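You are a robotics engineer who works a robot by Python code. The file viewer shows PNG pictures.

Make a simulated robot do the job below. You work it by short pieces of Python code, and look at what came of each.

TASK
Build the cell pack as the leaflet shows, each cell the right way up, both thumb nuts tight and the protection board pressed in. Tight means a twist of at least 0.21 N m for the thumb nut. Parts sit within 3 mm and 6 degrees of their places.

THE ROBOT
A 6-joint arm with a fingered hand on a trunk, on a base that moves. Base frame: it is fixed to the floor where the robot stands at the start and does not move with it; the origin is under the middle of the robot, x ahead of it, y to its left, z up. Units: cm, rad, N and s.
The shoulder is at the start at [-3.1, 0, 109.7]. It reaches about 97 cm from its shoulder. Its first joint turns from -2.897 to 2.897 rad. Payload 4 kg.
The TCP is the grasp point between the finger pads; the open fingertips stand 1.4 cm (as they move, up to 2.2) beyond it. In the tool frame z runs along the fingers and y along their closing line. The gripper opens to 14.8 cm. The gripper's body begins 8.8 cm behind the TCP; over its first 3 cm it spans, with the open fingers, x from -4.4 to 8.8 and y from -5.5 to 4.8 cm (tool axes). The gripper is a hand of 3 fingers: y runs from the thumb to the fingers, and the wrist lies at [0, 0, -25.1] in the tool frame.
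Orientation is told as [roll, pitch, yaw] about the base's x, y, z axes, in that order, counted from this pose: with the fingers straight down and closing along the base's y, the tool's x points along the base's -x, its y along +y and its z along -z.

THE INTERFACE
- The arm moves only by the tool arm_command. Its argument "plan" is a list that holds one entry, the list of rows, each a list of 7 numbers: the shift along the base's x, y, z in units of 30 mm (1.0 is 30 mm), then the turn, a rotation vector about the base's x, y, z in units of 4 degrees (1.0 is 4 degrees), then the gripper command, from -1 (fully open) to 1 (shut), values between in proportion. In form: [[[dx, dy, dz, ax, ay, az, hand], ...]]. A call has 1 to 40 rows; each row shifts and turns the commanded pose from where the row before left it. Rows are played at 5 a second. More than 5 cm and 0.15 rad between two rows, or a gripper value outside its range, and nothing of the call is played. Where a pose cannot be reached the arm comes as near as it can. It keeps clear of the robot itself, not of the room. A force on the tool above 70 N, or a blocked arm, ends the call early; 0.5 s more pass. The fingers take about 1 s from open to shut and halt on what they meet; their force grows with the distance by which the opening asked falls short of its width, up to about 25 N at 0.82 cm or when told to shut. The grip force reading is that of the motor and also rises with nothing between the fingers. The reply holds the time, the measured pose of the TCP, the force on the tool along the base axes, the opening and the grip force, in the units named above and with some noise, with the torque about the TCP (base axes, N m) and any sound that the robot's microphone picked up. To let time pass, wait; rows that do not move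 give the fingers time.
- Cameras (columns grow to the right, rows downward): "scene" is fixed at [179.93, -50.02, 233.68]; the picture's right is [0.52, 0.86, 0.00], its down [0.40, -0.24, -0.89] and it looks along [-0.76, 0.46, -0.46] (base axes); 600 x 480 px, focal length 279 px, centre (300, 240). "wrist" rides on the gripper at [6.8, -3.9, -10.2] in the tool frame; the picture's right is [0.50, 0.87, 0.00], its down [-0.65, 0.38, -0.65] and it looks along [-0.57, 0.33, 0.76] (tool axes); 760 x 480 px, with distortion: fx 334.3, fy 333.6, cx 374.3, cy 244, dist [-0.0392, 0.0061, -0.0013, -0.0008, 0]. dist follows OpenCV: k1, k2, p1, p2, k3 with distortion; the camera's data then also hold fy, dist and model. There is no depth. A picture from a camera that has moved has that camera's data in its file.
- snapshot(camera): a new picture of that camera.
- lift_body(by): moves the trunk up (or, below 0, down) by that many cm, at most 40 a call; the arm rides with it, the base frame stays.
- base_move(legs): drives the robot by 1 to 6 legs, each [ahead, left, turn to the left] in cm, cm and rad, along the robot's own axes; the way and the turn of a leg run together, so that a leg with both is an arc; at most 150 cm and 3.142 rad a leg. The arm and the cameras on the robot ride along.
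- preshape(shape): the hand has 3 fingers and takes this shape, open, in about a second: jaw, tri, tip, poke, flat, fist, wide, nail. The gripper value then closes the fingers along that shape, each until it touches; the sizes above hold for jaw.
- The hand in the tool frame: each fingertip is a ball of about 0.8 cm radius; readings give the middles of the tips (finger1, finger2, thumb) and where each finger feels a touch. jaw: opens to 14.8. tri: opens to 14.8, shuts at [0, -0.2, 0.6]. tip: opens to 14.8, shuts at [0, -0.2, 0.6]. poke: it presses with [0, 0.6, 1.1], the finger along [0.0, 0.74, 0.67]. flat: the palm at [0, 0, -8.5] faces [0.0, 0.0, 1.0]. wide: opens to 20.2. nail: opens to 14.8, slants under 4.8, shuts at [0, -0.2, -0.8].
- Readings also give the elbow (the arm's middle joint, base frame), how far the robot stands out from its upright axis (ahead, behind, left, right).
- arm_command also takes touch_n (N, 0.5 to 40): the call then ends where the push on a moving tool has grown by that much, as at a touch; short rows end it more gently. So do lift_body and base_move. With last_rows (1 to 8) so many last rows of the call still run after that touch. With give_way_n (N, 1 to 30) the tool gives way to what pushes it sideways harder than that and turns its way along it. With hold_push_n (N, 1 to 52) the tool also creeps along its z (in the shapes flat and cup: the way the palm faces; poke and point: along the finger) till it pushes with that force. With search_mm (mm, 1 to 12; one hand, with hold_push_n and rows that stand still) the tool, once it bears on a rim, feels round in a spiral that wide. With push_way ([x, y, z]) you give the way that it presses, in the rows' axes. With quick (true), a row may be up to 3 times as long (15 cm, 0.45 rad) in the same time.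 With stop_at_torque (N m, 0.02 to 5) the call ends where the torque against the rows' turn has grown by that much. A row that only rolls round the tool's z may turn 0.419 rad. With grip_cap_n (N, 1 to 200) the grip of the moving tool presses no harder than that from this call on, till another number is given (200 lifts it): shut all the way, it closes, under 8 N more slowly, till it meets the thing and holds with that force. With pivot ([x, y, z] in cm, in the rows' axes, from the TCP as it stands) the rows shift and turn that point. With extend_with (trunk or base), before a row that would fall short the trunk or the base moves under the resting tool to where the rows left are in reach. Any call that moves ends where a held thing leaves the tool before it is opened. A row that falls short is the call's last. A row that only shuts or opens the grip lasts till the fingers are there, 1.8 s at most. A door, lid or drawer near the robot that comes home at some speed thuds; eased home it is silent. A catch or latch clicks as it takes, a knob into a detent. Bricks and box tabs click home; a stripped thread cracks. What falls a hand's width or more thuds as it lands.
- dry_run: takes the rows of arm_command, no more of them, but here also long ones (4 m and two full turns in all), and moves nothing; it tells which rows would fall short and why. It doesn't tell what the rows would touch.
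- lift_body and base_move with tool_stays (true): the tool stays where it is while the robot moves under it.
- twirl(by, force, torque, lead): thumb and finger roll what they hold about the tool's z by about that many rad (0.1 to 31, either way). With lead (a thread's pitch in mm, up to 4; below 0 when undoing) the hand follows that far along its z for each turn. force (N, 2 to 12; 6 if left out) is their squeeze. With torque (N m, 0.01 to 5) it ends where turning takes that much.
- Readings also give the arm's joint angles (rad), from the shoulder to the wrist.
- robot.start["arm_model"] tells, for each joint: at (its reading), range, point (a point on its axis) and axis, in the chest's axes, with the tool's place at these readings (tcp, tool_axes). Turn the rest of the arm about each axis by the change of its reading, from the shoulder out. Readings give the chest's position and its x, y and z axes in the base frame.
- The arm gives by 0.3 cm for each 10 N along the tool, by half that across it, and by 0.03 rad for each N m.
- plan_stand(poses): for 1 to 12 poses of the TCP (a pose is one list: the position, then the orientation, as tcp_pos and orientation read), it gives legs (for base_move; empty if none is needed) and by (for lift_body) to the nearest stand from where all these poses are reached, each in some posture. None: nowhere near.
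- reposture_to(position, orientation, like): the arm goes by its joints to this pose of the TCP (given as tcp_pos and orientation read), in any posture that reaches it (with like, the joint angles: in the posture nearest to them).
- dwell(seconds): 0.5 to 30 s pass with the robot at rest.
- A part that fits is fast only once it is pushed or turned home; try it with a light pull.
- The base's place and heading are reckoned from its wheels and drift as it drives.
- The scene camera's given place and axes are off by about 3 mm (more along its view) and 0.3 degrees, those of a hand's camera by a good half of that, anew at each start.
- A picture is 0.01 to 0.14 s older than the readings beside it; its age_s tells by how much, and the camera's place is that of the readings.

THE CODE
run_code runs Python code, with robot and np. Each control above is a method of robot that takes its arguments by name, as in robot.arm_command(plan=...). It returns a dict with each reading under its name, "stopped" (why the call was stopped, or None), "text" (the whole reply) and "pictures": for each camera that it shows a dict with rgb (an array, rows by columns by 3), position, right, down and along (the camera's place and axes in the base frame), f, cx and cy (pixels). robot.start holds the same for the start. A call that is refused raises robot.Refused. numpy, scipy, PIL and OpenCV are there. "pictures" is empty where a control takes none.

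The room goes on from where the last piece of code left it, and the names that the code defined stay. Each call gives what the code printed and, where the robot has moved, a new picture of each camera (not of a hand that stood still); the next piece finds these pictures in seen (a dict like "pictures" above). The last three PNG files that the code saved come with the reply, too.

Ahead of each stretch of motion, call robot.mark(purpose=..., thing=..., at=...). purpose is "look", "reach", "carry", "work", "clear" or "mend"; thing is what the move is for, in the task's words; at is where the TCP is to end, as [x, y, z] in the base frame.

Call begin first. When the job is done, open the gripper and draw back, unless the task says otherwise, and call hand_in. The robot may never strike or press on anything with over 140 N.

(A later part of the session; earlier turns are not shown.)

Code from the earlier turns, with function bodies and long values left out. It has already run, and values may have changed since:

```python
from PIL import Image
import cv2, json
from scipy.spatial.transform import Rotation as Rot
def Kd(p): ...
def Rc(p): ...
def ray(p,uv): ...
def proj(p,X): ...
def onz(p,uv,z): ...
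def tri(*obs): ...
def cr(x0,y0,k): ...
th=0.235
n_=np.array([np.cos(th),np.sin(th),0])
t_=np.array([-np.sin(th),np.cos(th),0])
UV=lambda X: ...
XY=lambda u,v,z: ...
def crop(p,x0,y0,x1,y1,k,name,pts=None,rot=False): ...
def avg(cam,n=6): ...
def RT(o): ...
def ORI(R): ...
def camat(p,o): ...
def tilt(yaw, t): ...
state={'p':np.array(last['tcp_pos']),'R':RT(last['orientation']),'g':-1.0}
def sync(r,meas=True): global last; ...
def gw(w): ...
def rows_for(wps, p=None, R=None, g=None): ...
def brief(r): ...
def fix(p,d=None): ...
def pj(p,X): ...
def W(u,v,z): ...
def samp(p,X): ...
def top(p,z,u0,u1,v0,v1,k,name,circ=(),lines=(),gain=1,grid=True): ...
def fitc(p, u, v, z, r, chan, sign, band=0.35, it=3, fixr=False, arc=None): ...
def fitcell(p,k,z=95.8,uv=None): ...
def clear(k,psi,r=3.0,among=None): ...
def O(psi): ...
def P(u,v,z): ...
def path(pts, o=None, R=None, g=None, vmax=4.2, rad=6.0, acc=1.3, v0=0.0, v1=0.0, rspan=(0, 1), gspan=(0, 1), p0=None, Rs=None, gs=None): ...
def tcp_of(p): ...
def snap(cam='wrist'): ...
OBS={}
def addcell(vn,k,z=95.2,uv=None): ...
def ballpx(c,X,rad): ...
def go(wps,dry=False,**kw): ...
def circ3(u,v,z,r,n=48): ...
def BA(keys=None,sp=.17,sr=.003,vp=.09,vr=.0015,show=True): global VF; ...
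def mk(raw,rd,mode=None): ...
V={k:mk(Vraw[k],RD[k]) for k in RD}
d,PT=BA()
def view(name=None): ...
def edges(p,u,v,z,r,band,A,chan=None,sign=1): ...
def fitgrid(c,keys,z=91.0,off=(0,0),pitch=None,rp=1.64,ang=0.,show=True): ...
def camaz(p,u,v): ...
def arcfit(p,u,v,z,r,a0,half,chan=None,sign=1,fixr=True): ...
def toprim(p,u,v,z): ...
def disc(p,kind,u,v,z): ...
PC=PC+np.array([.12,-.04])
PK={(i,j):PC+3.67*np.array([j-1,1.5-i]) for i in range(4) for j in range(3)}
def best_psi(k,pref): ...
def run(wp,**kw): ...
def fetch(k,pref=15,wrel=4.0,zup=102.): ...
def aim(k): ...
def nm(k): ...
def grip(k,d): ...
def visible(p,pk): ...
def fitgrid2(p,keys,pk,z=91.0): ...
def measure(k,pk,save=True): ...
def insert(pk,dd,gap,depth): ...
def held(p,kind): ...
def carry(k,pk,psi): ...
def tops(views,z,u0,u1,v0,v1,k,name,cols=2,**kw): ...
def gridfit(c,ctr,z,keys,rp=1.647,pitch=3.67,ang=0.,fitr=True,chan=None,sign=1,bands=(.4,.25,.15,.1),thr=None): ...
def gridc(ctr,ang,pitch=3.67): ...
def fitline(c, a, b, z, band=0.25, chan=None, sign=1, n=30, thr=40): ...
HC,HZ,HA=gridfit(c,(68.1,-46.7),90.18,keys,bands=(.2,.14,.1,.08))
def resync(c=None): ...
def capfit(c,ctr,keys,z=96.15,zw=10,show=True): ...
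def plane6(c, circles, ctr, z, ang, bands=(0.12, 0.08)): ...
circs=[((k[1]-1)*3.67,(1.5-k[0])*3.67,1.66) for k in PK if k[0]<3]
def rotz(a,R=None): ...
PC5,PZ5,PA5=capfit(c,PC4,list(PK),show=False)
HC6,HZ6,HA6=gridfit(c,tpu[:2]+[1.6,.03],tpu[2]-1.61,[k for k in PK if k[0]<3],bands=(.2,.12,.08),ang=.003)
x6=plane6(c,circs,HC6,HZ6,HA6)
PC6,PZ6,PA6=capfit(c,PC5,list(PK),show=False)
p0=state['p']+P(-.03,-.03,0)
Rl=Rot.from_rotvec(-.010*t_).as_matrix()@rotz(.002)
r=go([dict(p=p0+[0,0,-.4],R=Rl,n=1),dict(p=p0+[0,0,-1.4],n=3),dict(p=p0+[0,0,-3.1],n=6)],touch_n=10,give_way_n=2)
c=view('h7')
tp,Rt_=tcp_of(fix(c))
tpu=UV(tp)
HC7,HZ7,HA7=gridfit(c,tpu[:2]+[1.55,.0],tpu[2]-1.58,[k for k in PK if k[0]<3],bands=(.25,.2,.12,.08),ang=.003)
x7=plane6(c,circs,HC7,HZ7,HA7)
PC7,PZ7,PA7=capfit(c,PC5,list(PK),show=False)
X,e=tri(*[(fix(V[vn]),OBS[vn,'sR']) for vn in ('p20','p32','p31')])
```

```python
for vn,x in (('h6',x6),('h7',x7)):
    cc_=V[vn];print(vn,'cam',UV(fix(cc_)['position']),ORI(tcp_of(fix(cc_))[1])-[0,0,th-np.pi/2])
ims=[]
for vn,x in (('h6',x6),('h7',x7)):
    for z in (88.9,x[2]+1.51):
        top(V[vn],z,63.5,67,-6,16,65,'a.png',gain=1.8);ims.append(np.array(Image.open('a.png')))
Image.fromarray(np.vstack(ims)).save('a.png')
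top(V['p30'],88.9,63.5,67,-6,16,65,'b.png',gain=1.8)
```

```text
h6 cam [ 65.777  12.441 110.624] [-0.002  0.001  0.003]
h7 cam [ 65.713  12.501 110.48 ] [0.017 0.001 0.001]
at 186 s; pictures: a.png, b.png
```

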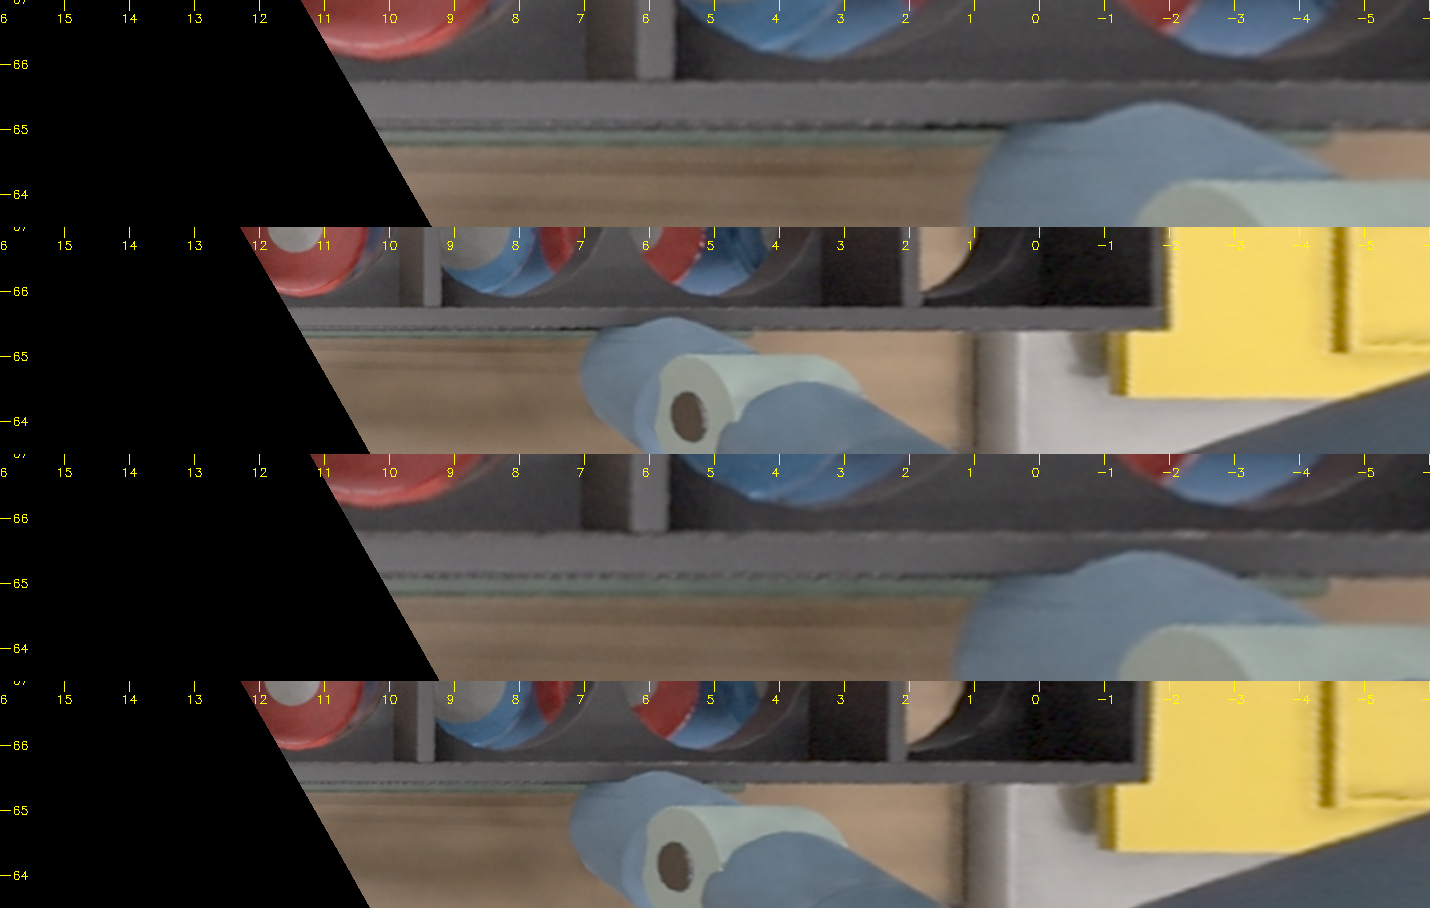

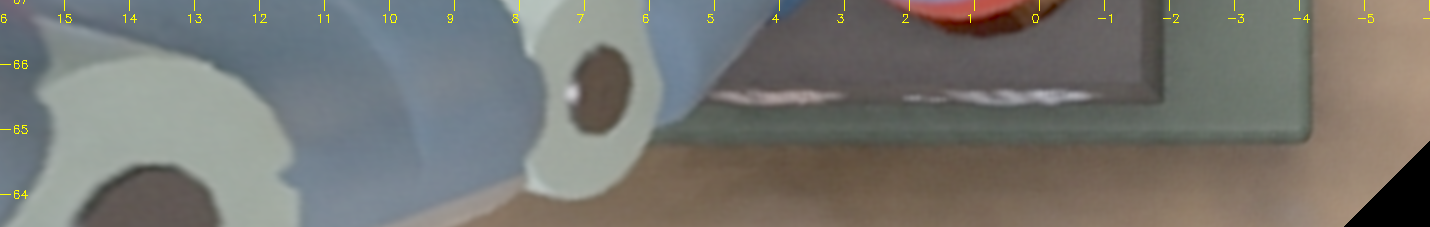

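```python
def twoseg(c,u,segs,z,**kw):
    Q=[fitline(c,(u,a),(u,b),z,**kw) for a,b in segs];P_=np.array([q[0] for q in Q]);k=np.polyfit(P_[:,1],P_[:,0],1)
    return P_.T[0],-k[0]
for vn,x in (('h5',None),('h6',x6),('h7',x7)):
    cc_=V[vn]
    if x is None: continue
    print(vn,'base',twoseg(cc_,64.78,[(9,7),(6.5,4.5),(4,2),(-3.9,-4.3)][:3],88.9,band=.15,chan=(1,-.5,0),sign=-1),twoseg(cc_,64.78,[(9,7),(4,2),(-3.95,-4.25)],88.9,band=.15,chan=(1,-.5,0),sign=-1))
    print('   wall inner',twoseg(cc_,65.76,[(11,9.8),(8.8,6.5),(5,2.5),(1.5,-1.3)],x[2]+1.51,band=.12,chan=(1,1,1),sign=-1))
    print('   wall outer',twoseg(cc_,65.41,[(3.8,2),(1.5,0),(0,-1.3)],x[2]+1.51,band=.12))
# holder's true middle from its symmetric edges, in the unheld view h1
c1=V['h1']
for nmx,a,b,z in [('left wall',(66.5,-39.15),(72.5,-39.15),91.67),('right wall in',(63,-54.05),(73,-54.05),91.67),('left wall in',(66.5,-39.45),(72.5,-39.45),91.67),('flange L',(69,-37.05),(73.5,-37.05),90.16),('flange R',(63,-56.45),(73,-56.45),90.16)]:
    print(nmx,fitline(c1,a,b,z,band=.13))
print(HC)
for vn,x in (('h6',x6),('h7',x7)):
    print(vn,'flange L',fitline(V[vn],(72.5,x[1]+9.7),(76.5,x[1]+9.7),x[2]+.03,band=.2),'grid v',x[1])
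    R=Rot.from_rotvec(x[3:6]).as_matrix();h=x[:3]+R@[0,8.72,0]
    print('   hole',arcfit(fix(V[vn]),h[0],h[1],h[2],.46,np.radians(-45),60))
```

```text
h6 base (array([64.737, 64.735, 64.736]), np.float64(-0.00026756679223527457)) (array([64.737, 64.736, 64.733]), np.float64(-0.0003640297092578241))
   wall inner (array([65.759, 65.759, 65.76 , 65.759]), np.float64(8.204892416149505e-05))
   wall outer (array([65.394, 65.394, 65.394]), np.float64(7.196711538507756e-05))
h7 base (array([64.796, 64.793, 64.788]), np.float64(-0.0016283227152822234)) (array([64.796, 64.788, 64.784]), np.float64(-0.0009559023714036161))
   wall inner (array([65.751, 65.752, 65.749, 65.744]), np.float64(-0.000720224867728198))
   wall outer (array([65.41 , 65.414, 65.412]), np.float64(0.0005940425687184194))
left wall (array([ 69.5  , -39.144]), np.float64(0.0008831606785264335), 25, 0.00503362898485347)
right wall in (array([ 68.   , -54.071]), np.float64(-0.0001375121710686824), 30, 0.0036619227744222795)
left wall in (array([ 69.5  , -39.472]), np.float64(-0.00351667162947991), 27, 0.0016186666117995255)
flange L (array([ 71.25, -37.03]), np.float64(-0.010983292585730145), 14, 0.00493079843128712)
flange R (array([ 68.   , -56.443]), np.float64(-0.0014179418923923888), 30, 0.004290116458046625)
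[ 68.095 -46.745]
h6 flange L (array([74.5  , 15.401]), np.float64(-0.003067637033121009), 30, 0.0005342559279489041) grid v 5.698759553381988
   hole [71.281 14.543  0.46  41.     0.021]
h7 flange L (array([74.5  , 15.468]), np.float64(0.005389804503950113), 30, 0.0006668175314867627) grid v 5.747539722642415
   hole [71.348 14.584  0.46  41.     0.021]
at 186 s; pictures: none, as the robot has not moved
```

```python
resync(c)
robot.mark(purpose="work",thing="top holder",at=list(P(69.8,5.6,97.7)))
p0=state['p']+P(.0,-.11,0)
r=go([dict(p=p0+[0,0,.15],R=Rot.from_rotvec(.005*t_-.004*n_).as_matrix()@state['R'],n=1),dict(n=1),dict(p=p0+[0,0,-.8],n=5)],touch_n=6)
c=view('h8');tp,Rt_=tcp_of(fix(c));tpu=UV(tp);print(tpu)
HC8,HZ8,HA8=gridfit(c,tpu[:2]+[1.52,.03],tpu[2]-1.55,[k for k in PK if k[0]<3],bands=(.25,.2,.12,.08),ang=.0)
x8=plane6(c,circs,HC8,HZ8,HA8)
PC8,PZ8,PA8=capfit(c,PC7,list(PK),show=False);print('move',PC8-x8[:2],PA8-x8[5],'height',x8[2]-PZ8,'rel',x8[:3]-tpu)
```

```text
resync [ 69.797   5.717 100.342] [ 0.017  0.001 -1.57 ]
t 187.6 tcp [66.5, 21.6, 100.29] uv [ 69.702   5.522 100.29 ] o [0.012, 0.0, -1.333] F [0.1, -0.1, 1.3] T [0.05, 0.02, -0.01] w 8.12 gf 15.8 stop stopped in row 6: the force on the tool changed by as much as was asked; the commanded pose now lies on the row's line, as far along as the tool got
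  tips [[4.38, 2.4, 0.63], [-4.41, 2.46, 0.48], [-0.06, -4.78, 0.52]] q [-0.468, 0.988, 0.0, 0.826, -0.037, 1.257, 0.356] {'touch': [[3.78, 2.42, 0.54], [-3.89, 2.43, 0.46], [-0.03, -4.31, 0.58]]}
  err [0. 0. 0.]
[ 69.692   5.572 100.355]
centre [71.185  5.617] z 98.846 ang -0.0032 r 1.67 n 506 med 0.019
pose [71.196  5.605 98.821  0.004 -0.01   0.     0.009] med 0.015060251400914604 507
pack centre [71.151  5.536] z 96.108 ang 0.0043 at fixed z [71.135  5.556]
move [-0.044 -0.069] 0.00386076638825026 height 2.713519949587777 rel [ 1.503  0.033 -1.534]
at 188 s; pictures: scene, wrist
```

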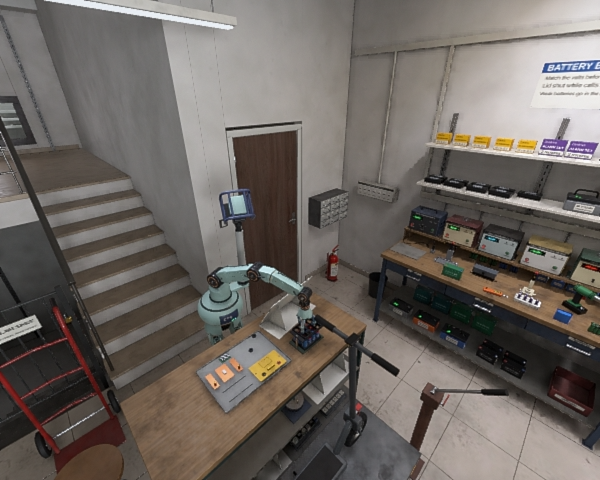

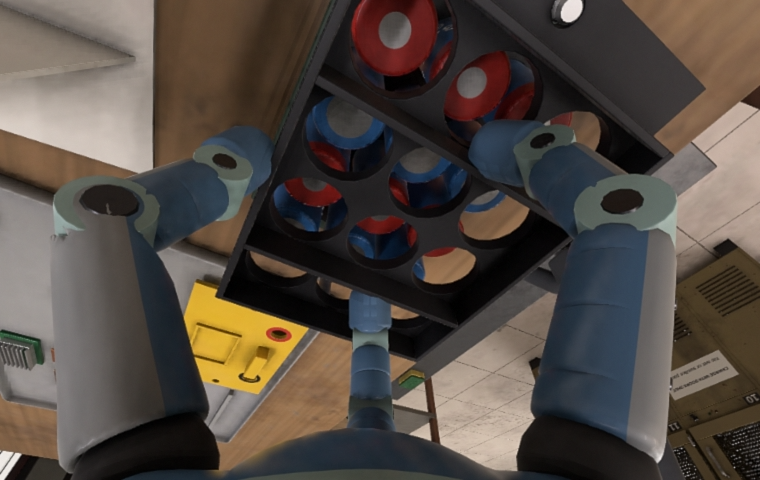

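```python
r=go([dict(n=10)],hold_push_n=9,search_mm=2.5,push_way=[0,0,-1]);sync(r)
print(r['text'].split('\n')[-3:])
c=view('h9');tp,Rt_=tcp_of(fix(c));tpu=UV(tp);print(tpu)
HC8,HZ8,HA8=gridfit(c,tpu[:2]+[1.52,.03],tpu[2]-1.55,[k for k in PK if k[0]<3],bands=(.25,.2,.12,.08),ang=.0)
x8=plane6(c,circs,HC8,HZ8,HA8)
PC8,PZ8,PA8=capfit(c,PC7,list(PK),show=False);print('move',PC8-x8[:2],PA8-x8[5],'height',x8[2]-PZ8,'rel',x8[:3]-tpu)
```

```text
t 193.8 tcp [66.5, 21.83, 97.62] uv [69.755  5.746 97.62 ] o [0.044, 0.002, -1.334] F [-1.7, -2.2, -0.1] T [-0.1, 0.01, -0.06] w 8.04 gf 15.9 stop stopped in row 10: it sank and bears again, or is held from two sides; the commanded pose is now the measured one
  tips [[4.36, 2.29, 0.58], [-4.42, 2.43, 0.64], [-0.13, -4.7, 0.58]] q [-0.469, 0.983, 0.0, 0.92, -0.049, 1.138, 0.365] {'touch': [[3.72, 2.26, 0.64], [-4.05, 2.37, 0.65], [-0.03, -4.17, 0.65]], 'the tool went since the first touch': [-0.13, 0.01, -2.71]}
  err [0. 0. 0.]
['chest axes: [[0.991, 0.1148, -0.0692], [-0.1151, 0.9934, 0.0002], [0.0687, 0.0078, 0.9976]]', 'stops so far: 1', 'stopped in row 10: it sank and bears again, or is held from two sides; the commanded pose is now the measured one']
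[69.707  5.731 97.635]
centre [71.276  5.704] z 96.113 ang -0.0014 r 1.588 n 510 med 0.019
pose [71.279  5.698 96.104 -0.002 -0.001 -0.002 -0.057] med 0.008819996780274043 510
pack centre [71.29   5.684] z 96.212 ang -0.0001 at fixed z [71.322  5.647]
move [ 0.011 -0.015] 0.0014931438289367796 height -0.10775706376493588 rel [ 1.572 -0.033 -1.531]
at 194 s; pictures: scene, wrist
```

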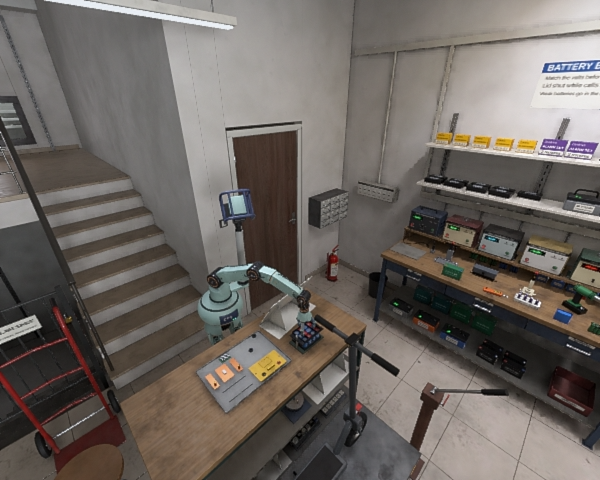

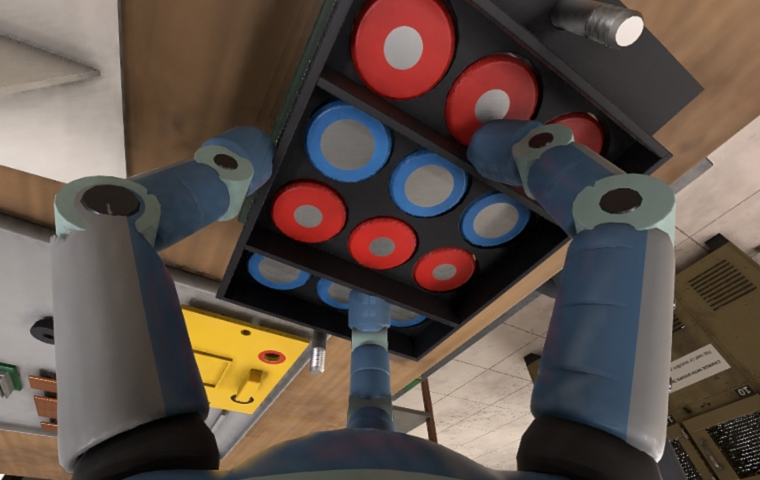

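```python
tops(['a_R6','a_B6','a_B4','h0'],89.3,48,64,-58,-34,32,'a.png',gain=1.3)
tops(['a_R6','3','a_B3','a_B6'],92.6,54,64,-58,-34,32,'b.png',gain=1.3)
Image.fromarray(np.hstack([cv2.resize(V['a_R6']['rgb'][265:325,265:325],None,fx=10,fy=10,interpolation=cv2.INTER_CUBIC),cv2.resize(V['a_B3']['rgb'][110:170,20:80],None,fx=10,fy=10,interpolation=cv2.INTER_CUBIC)])).save('c.png')
```

```text
at 194 s; pictures: a.png, b.png, c.png
```

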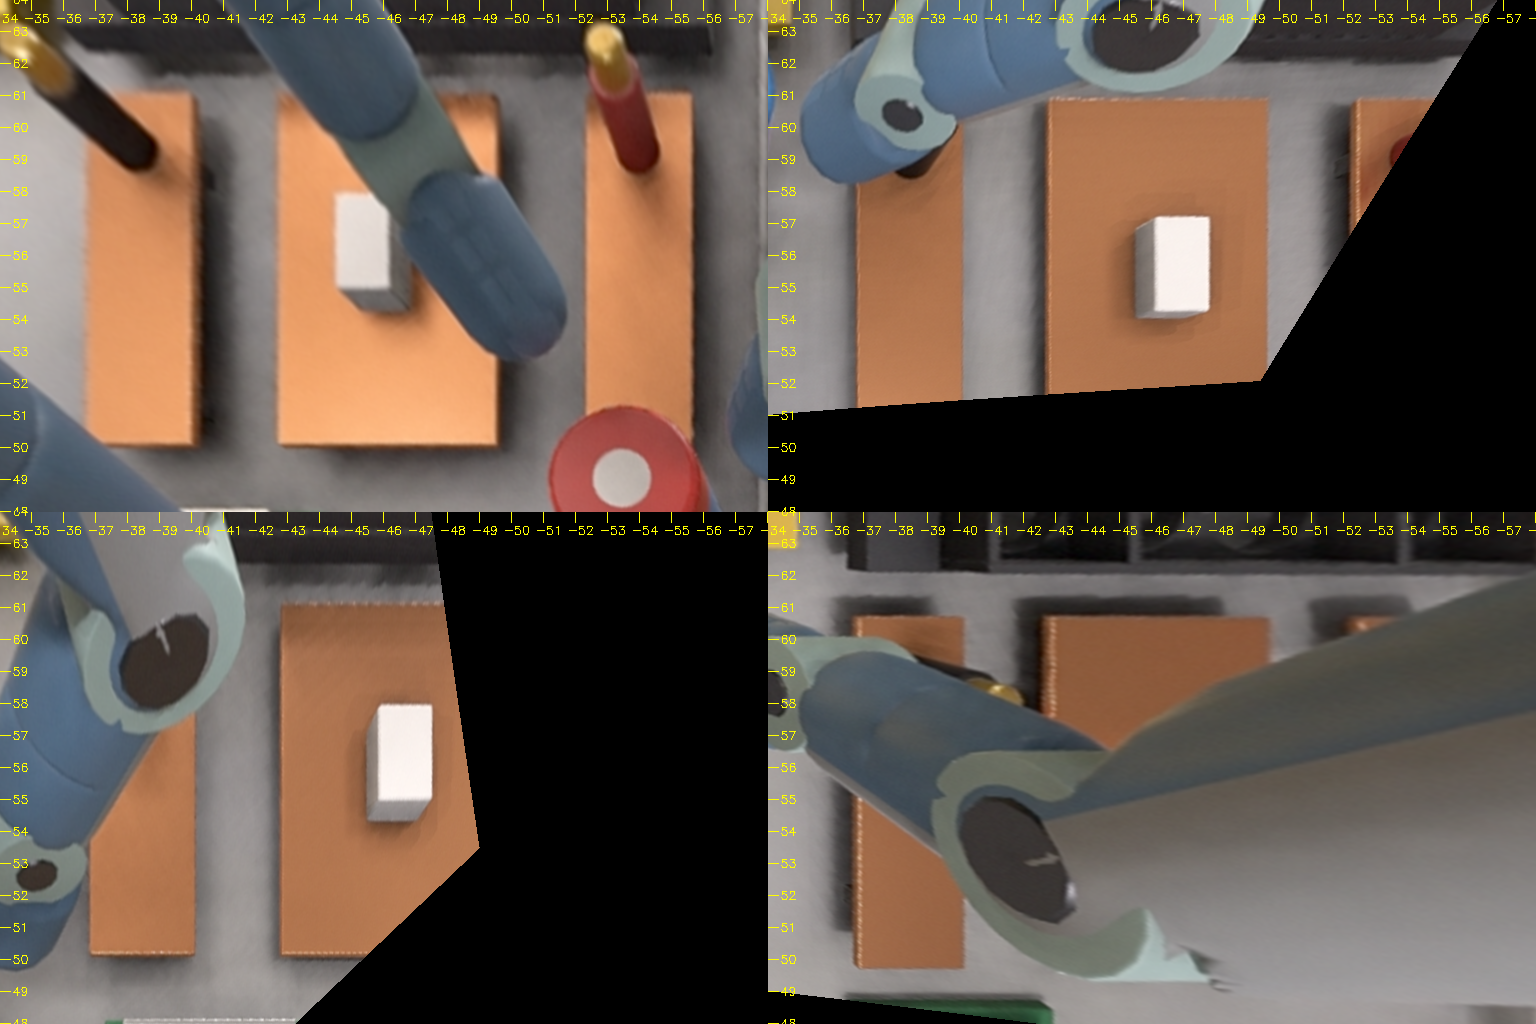

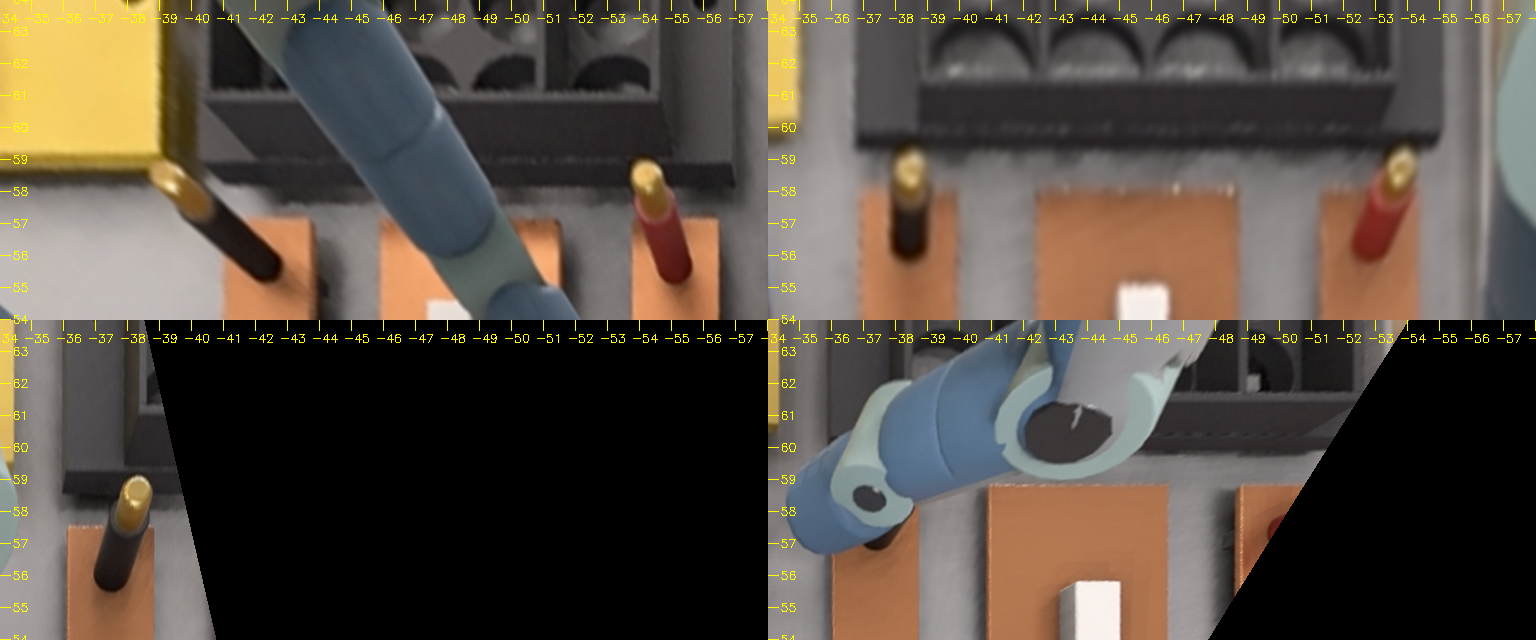

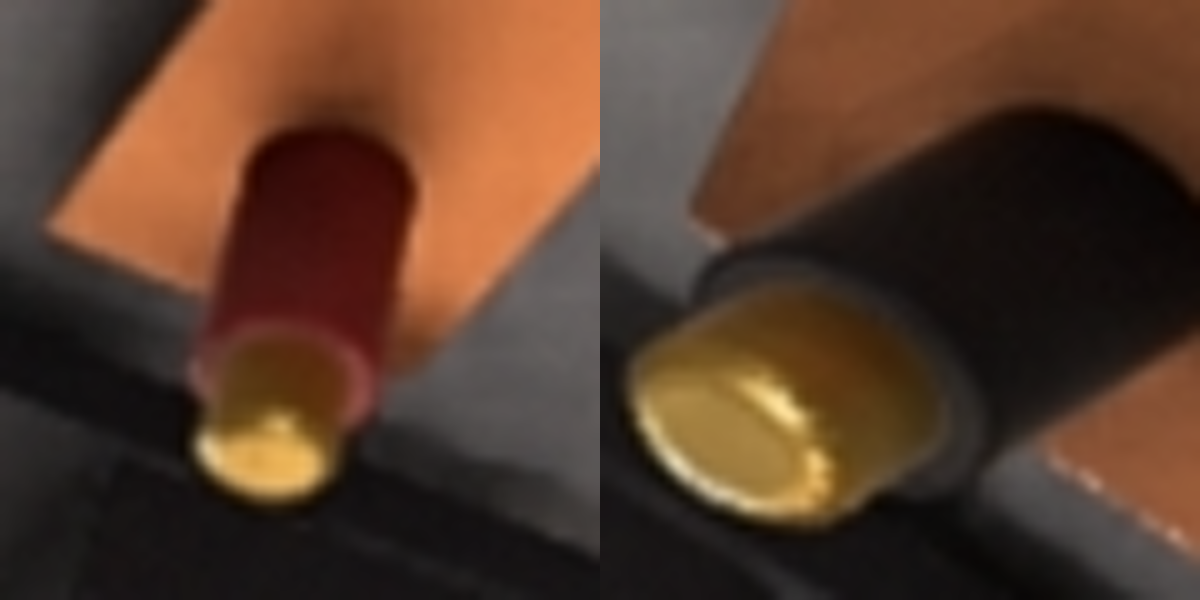

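```python
resync(c);PCb=np.array([71.29,5.68])
cur=UV(state['p'])
robot.mark(purpose="clear",thing="top holder",at=list(P(cur[0],cur[1],103)))
go([dict(g=gw(9.8),n=1)],quiet=True)
RP=np.array([59.1,-54.5])
robot.mark(purpose="reach",thing="plate with red post",at=list(P(*RP,91.6)))
wp=path([P(cur[0],cur[1],103.5),P(68,-14,103.5),P(*RP,99),P(*RP,94.2)],o=O(-90),g=gw(2.7),rad=[2.5,10,4],rspan=(.08,.5),gspan=(.15,.8),vmax=4.5,acc=1.4)
r=run(wp);c=view('r0');print(UV(tcp_of(fix(c))[0]))
tops([c],89.45,48,64,-60,-42,55,'a.png',cols=1,gain=1.2);tops([c],92.2,55,63,-58,-50,80,'b.png',cols=1)
```

```text
resync [69.707  5.731 97.635] [ 0.042  0.001 -1.569]
  err [ 0.067  0.051 -0.065]
t 199.2 tcp [70.21, -39.23, 94.22] uv [ 59.146 -54.5    94.22 ] o [0.002, 0.006, -1.33] F [-0.5, -0.2, 0.1] T [0.02, -0.02, -0.01] w 2.7 gf 0.3 stop None
  tips [[1.87, 1.11, 0.46], [-1.79, 1.15, 0.6], [0.0, -2.13, 0.61]] q [0.487, 0.955, 0.0, 1.079, 0.044, 1.049, -0.634] {}
  err [0.046 0.    0.02 ]
[ 59.105 -54.556  94.272]
at 199 s; pictures: scene, wrist, a.png, b.png
```

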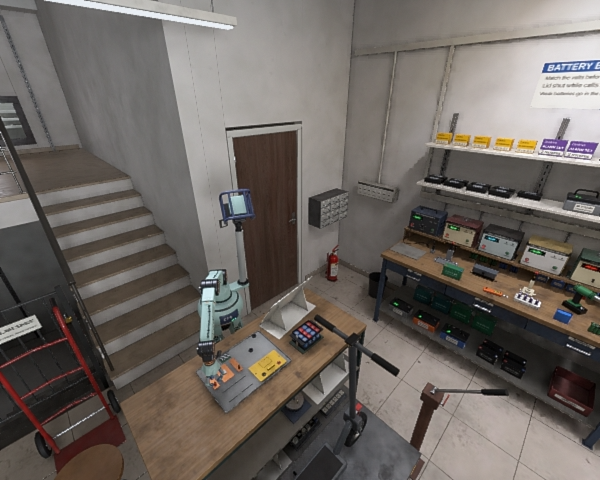

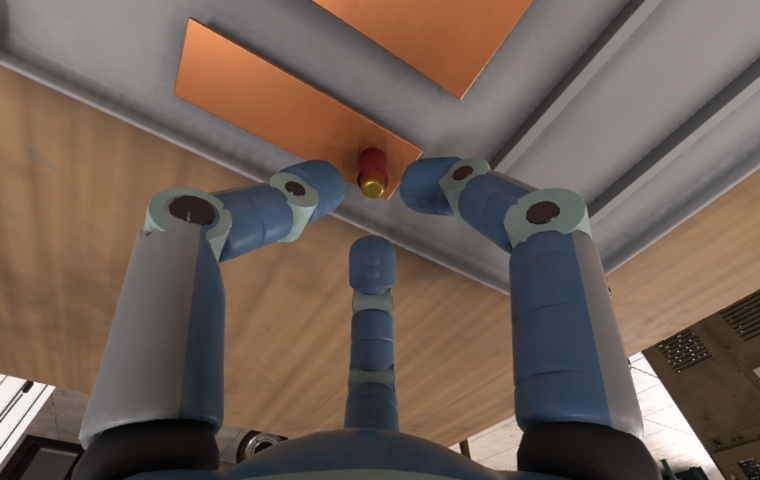

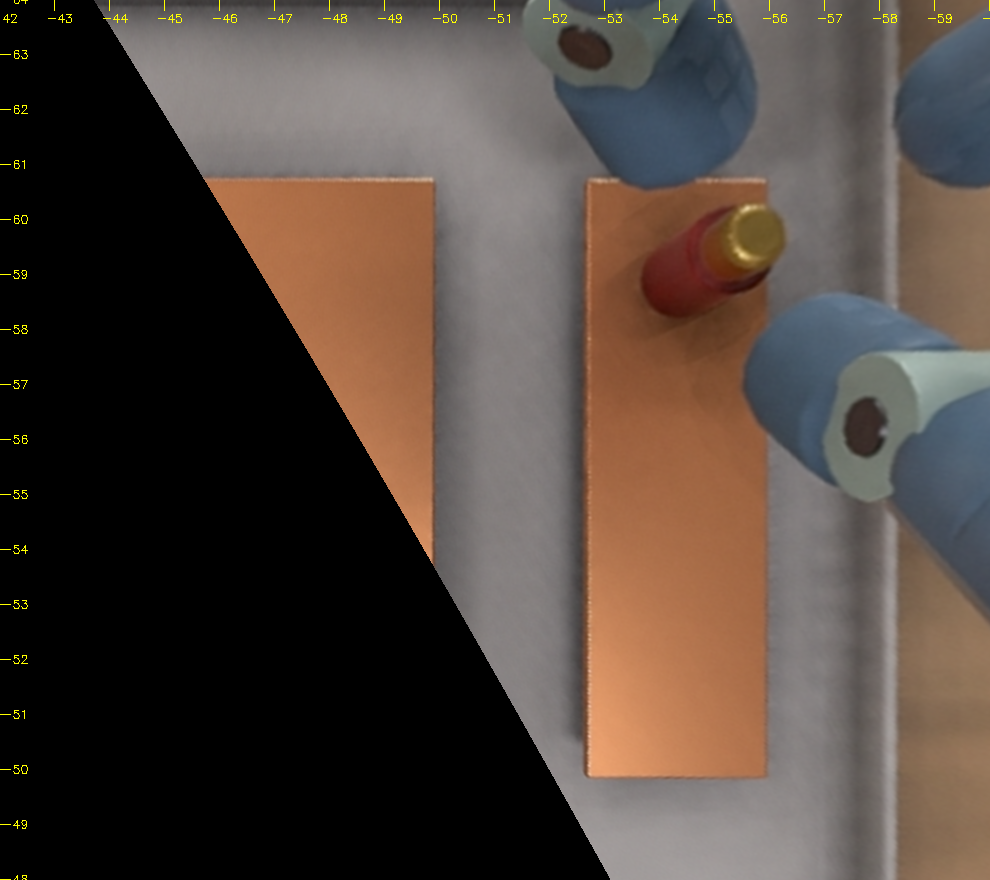

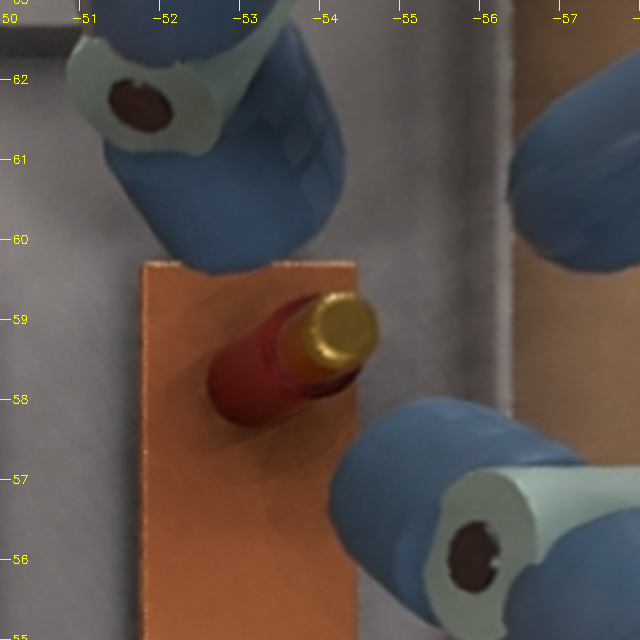

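```python
tp,Rt_=tcp_of(fix(c));d=P(58.85,-54.28,91.63)-tp
Rfix=RT(O(-90))@Rt_.T@state['R']
r=go([dict(p=state['p']+d*[1,1,.55],R=Rfix,n=1),dict(p=state['p']+d,n=1),dict(n=1),dict(g=1.0,n=1),dict(n=2)],grip_cap_n=16)
c=view('r1');print(UV(tcp_of(fix(c))[0]))
tops([c],89.56,48,64,-60,-46,55,'a.png',cols=1,gain=1.2)
```

```text
t 201.7 tcp [69.8, -39.01, 91.52] uv [ 58.798 -54.19   91.52 ] o [-0.003, -0.002, -1.34] F [-0.2, -0.5, -0.7] T [0.03, 0.02, 0.01] w 1.06 gf 10.9 stop None
  tips [[1.18, 0.63, 0.47], [-1.09, 0.7, 0.47], [0.02, -0.97, 0.58]] q [0.482, 0.983, 0.0, 1.107, 0.033, 0.993, -0.616] {'touch': [[0.58, 0.54, 0.49], [-0.5, 0.5, 0.46], [-0.03, -0.51, 0.55]]}
  err [-0.047  0.034 -0.038]
[ 58.745 -54.207  91.521]
at 202 s; pictures: scene, wrist, a.png
```

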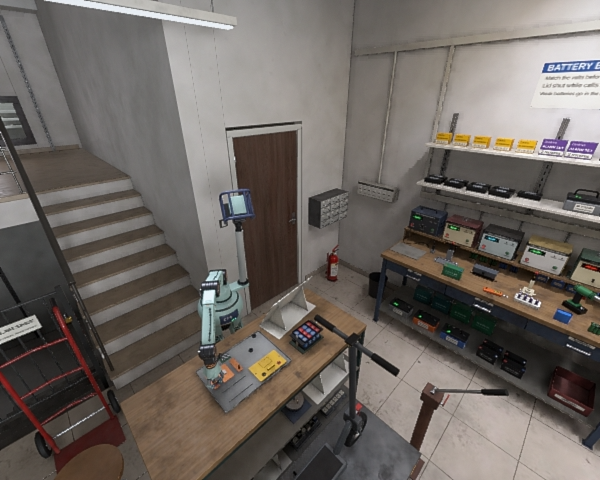

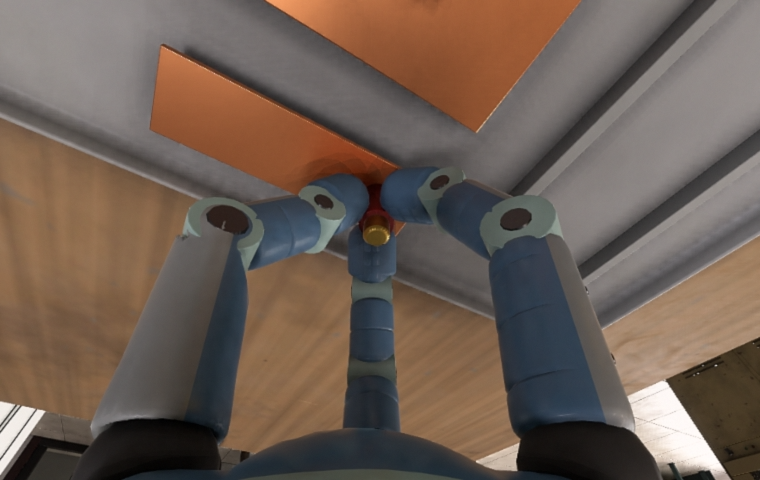

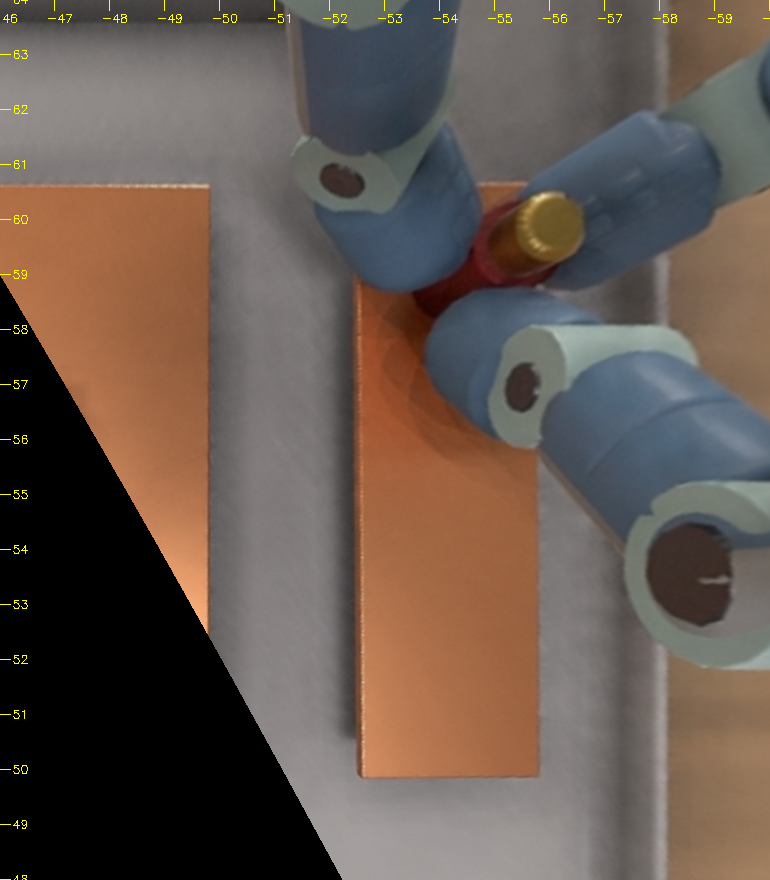

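```python
robot.mark(purpose="carry",thing="plate with red post",at=list(P(74.8,11.2,99)))
cur=UV(state['p'])
r=run(path([P(cur[0],cur[1],98.5)],vmax=2.2,acc=.7));c=view('r2');print(UV(tcp_of(fix(c))[0]))
tops([c],UV(tcp_of(fix(c))[0])[2]-1.96,48,64,-60,-46,55,'a.png',cols=1,gain=1.2)
assert r['width']>.7 and r['grip_force']>5
r=robot.base_move(legs=[[-1.55,13.6,0.0]]);print(r['stopped'],r['robot x, y, heading']);sync(r);brief(r)
sh=np.array(r['chest position'])+3*np.array(r['chest axes'][0]);print('shoulder',UV(sh))
c=view('r3');resync(c);tpu=UV(state['p'])
tops([c],tpu[2]-1.96,48,64,tpu[1]-6,tpu[1]+8,55,'b.png',cols=1,gain=1.2)
```

```text
t 203.6 tcp [69.82, -39.11, 98.41] uv [ 58.794 -54.292  98.41 ] o [-0.003, -0.002, -1.34] F [-0.6, 0.1, -1.4] T [-0.01, -0.01, 0.01] w 1.12 gf 16.4 stop None
  tips [[1.09, 0.61, 0.46], [-1.09, 0.7, 0.47], [0.02, -0.97, 0.58]] q [0.485, 0.888, 0.0, 1.084, 0.031, 1.11, -0.616] {'touch': [[0.55, 0.48, 0.51], [-0.65, 0.45, 0.5], [0.04, -0.58, 0.47]]}
  err [-0.05  -0.068 -0.09 ]
[ 58.747 -54.307  98.397]
None [6.4, -2.07, 0.113]
t 205.5 tcp [66.74, -25.75, 98.33] uv [ 58.91  -40.582  98.33 ] o [-0.003, -0.002, -1.335] F [0.7, -0.5, -1.1] T [-0.02, -0.03, 0.03] w 1.12 gf 16.2 stop None
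  tips [[1.09, 0.61, 0.46], [-1.09, 0.7, 0.47], [0.02, -0.97, 0.58]] q [0.485, 0.89, 0.0, 1.084, 0.031, 1.11, -0.616] {'touch': [[0.62, 0.45, 0.56], [-0.61, 0.51, 0.49], [0.08, -0.6, 0.51]]}
shoulder [  5.061  -3.782 116.852]
resync [ 58.873 -40.582  98.432] [-0.004 -0.004 -1.57 ]
at 205 s; pictures: scene, wrist, a.png, b.png
```

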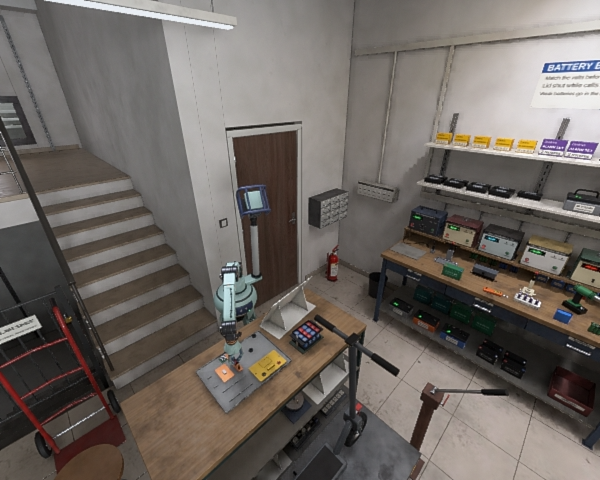

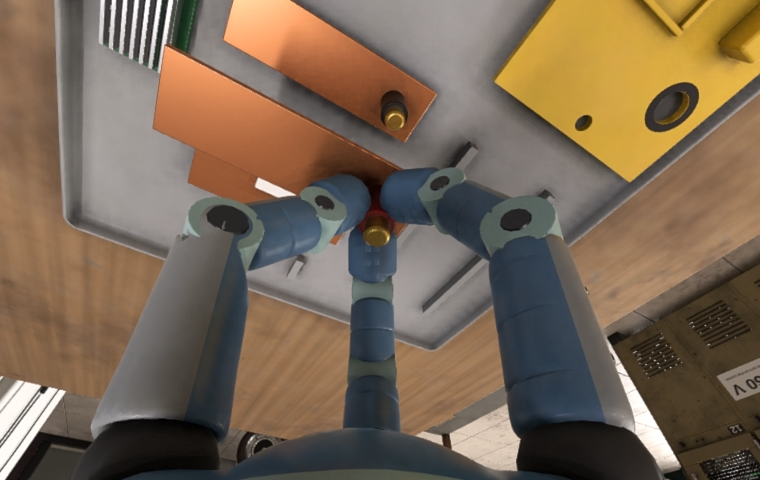

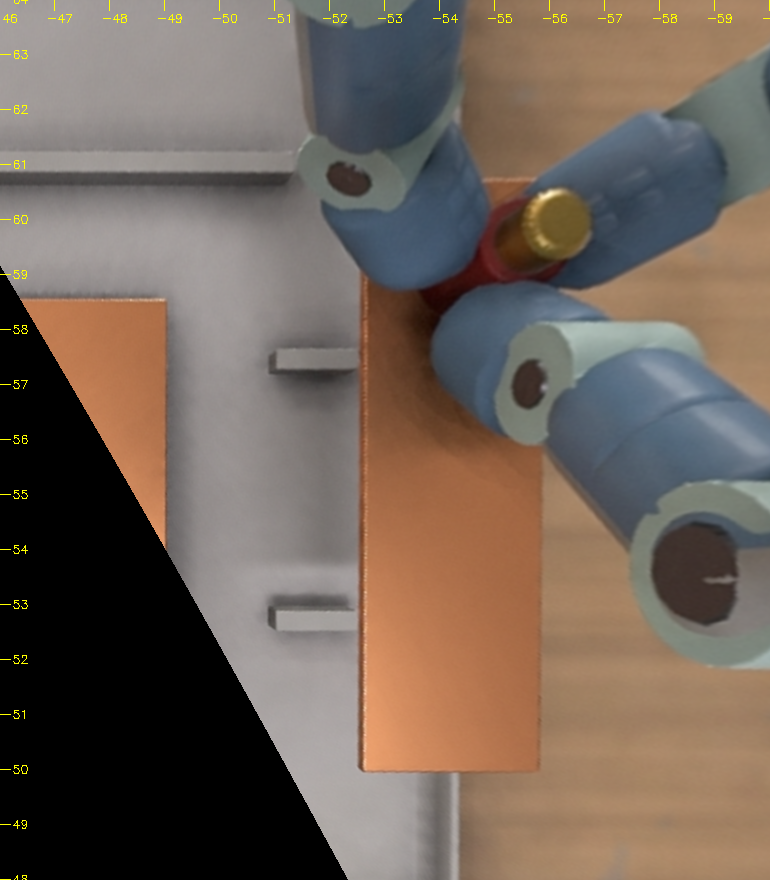

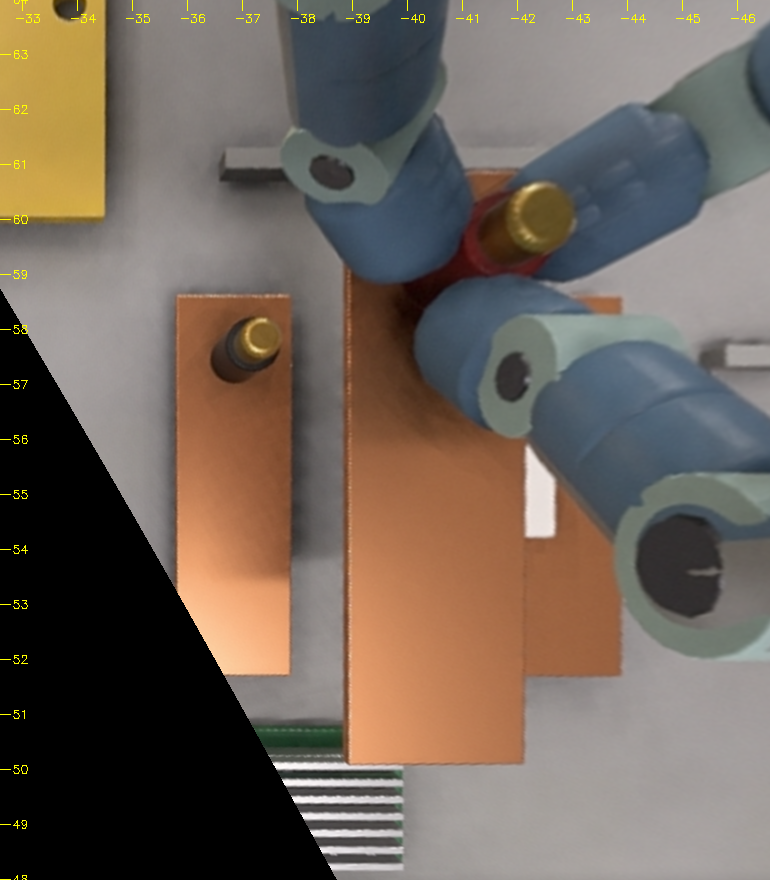

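```python
f1=fitc(c,69.1,-33.8,89.62,.47,(1,1,0),-1,band=.4,it=4);f2=fitc(c,72.7,-30.6,89.62,1.39,(1,1,0),-1,band=.4,it=4)
print(np.array(f1[:4]),PT['hr'],np.array(f2[:4]),PT['ck'])
OFFC=(np.array(f1[:2])-PT['hr'][:2]+np.array(f2[:2])-PT['ck'][:2])/2;print(OFFC)
PCc=PC+np.array([-.03,-.03])+OFFC
def rectfit(c,z,u0,u1,v0,v1,useg,vsegs,band=.25,chan=(1,0,-1)):
    # near edge (u0), and both long edges; inside has the higher channel value
    out={}
    out['near']=fitline(c,(u0,v0+.3),(u0,v1-.3),z,band,chan,-1)
    out['left']=fitline(c,(vsegs[0][0],v1),(vsegs[0][1],v1),z,band)
    out['right']=fitline(c,(vsegs[1][0],v0),(vsegs[1][1],v0),z,band)
    return out
tg=P(PCc[0]+3.45,PCc[1]+5.56,100.6);cur=UV(state['p'])
wp=path([P(66,-27,102.9),P(73,-8,102.9),P(UV(tg)[0]-.3,6,102.7),tg],o=O(-90),rad=[8,8,4],vmax=3.8,acc=.9)
r=run(wp);c=view('r4');tpu=UV(tcp_of(fix(c))[0]);print(tpu)
tops([c],tpu[2]-1.96,63,79,3,17,55,'a.png',cols=1,gain=1.4);tops([c],97.62,63,79,3,17,55,'b.png',cols=1,gain=1.4)
```

```text
[ 68.957 -33.905   0.472   0.003] [ 69.158 -33.74   89.656] [ 72.608 -30.707   1.398   0.003] [ 72.753 -30.568  89.712]
[-0.173 -0.152]
t 209.6 tcp [69.9, 28.6, 100.47] uv [ 74.638  11.538 100.47 ] o [0.001, 0.0, -1.336] F [-0.3, 0.4, -0.1] T [0.0, -0.01, -0.01] w 1.12 gf 15.6 stop None
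  tips [[1.09, 0.61, 0.46], [-1.02, 0.72, 0.58], [0.02, -0.97, 0.58]] q [-0.335, 1.161, 0.0, 0.463, -0.023, 1.452, 0.22] {'touch': [[0.63, 0.45, 0.59], [-0.58, 0.47, 0.48], [-0.02, -0.36, 0.45]]}
  err [ 0.011  0.24  -0.13 ]
[ 74.654  11.506 100.535]
at 210 s; pictures: scene, wrist, a.png, b.png
```

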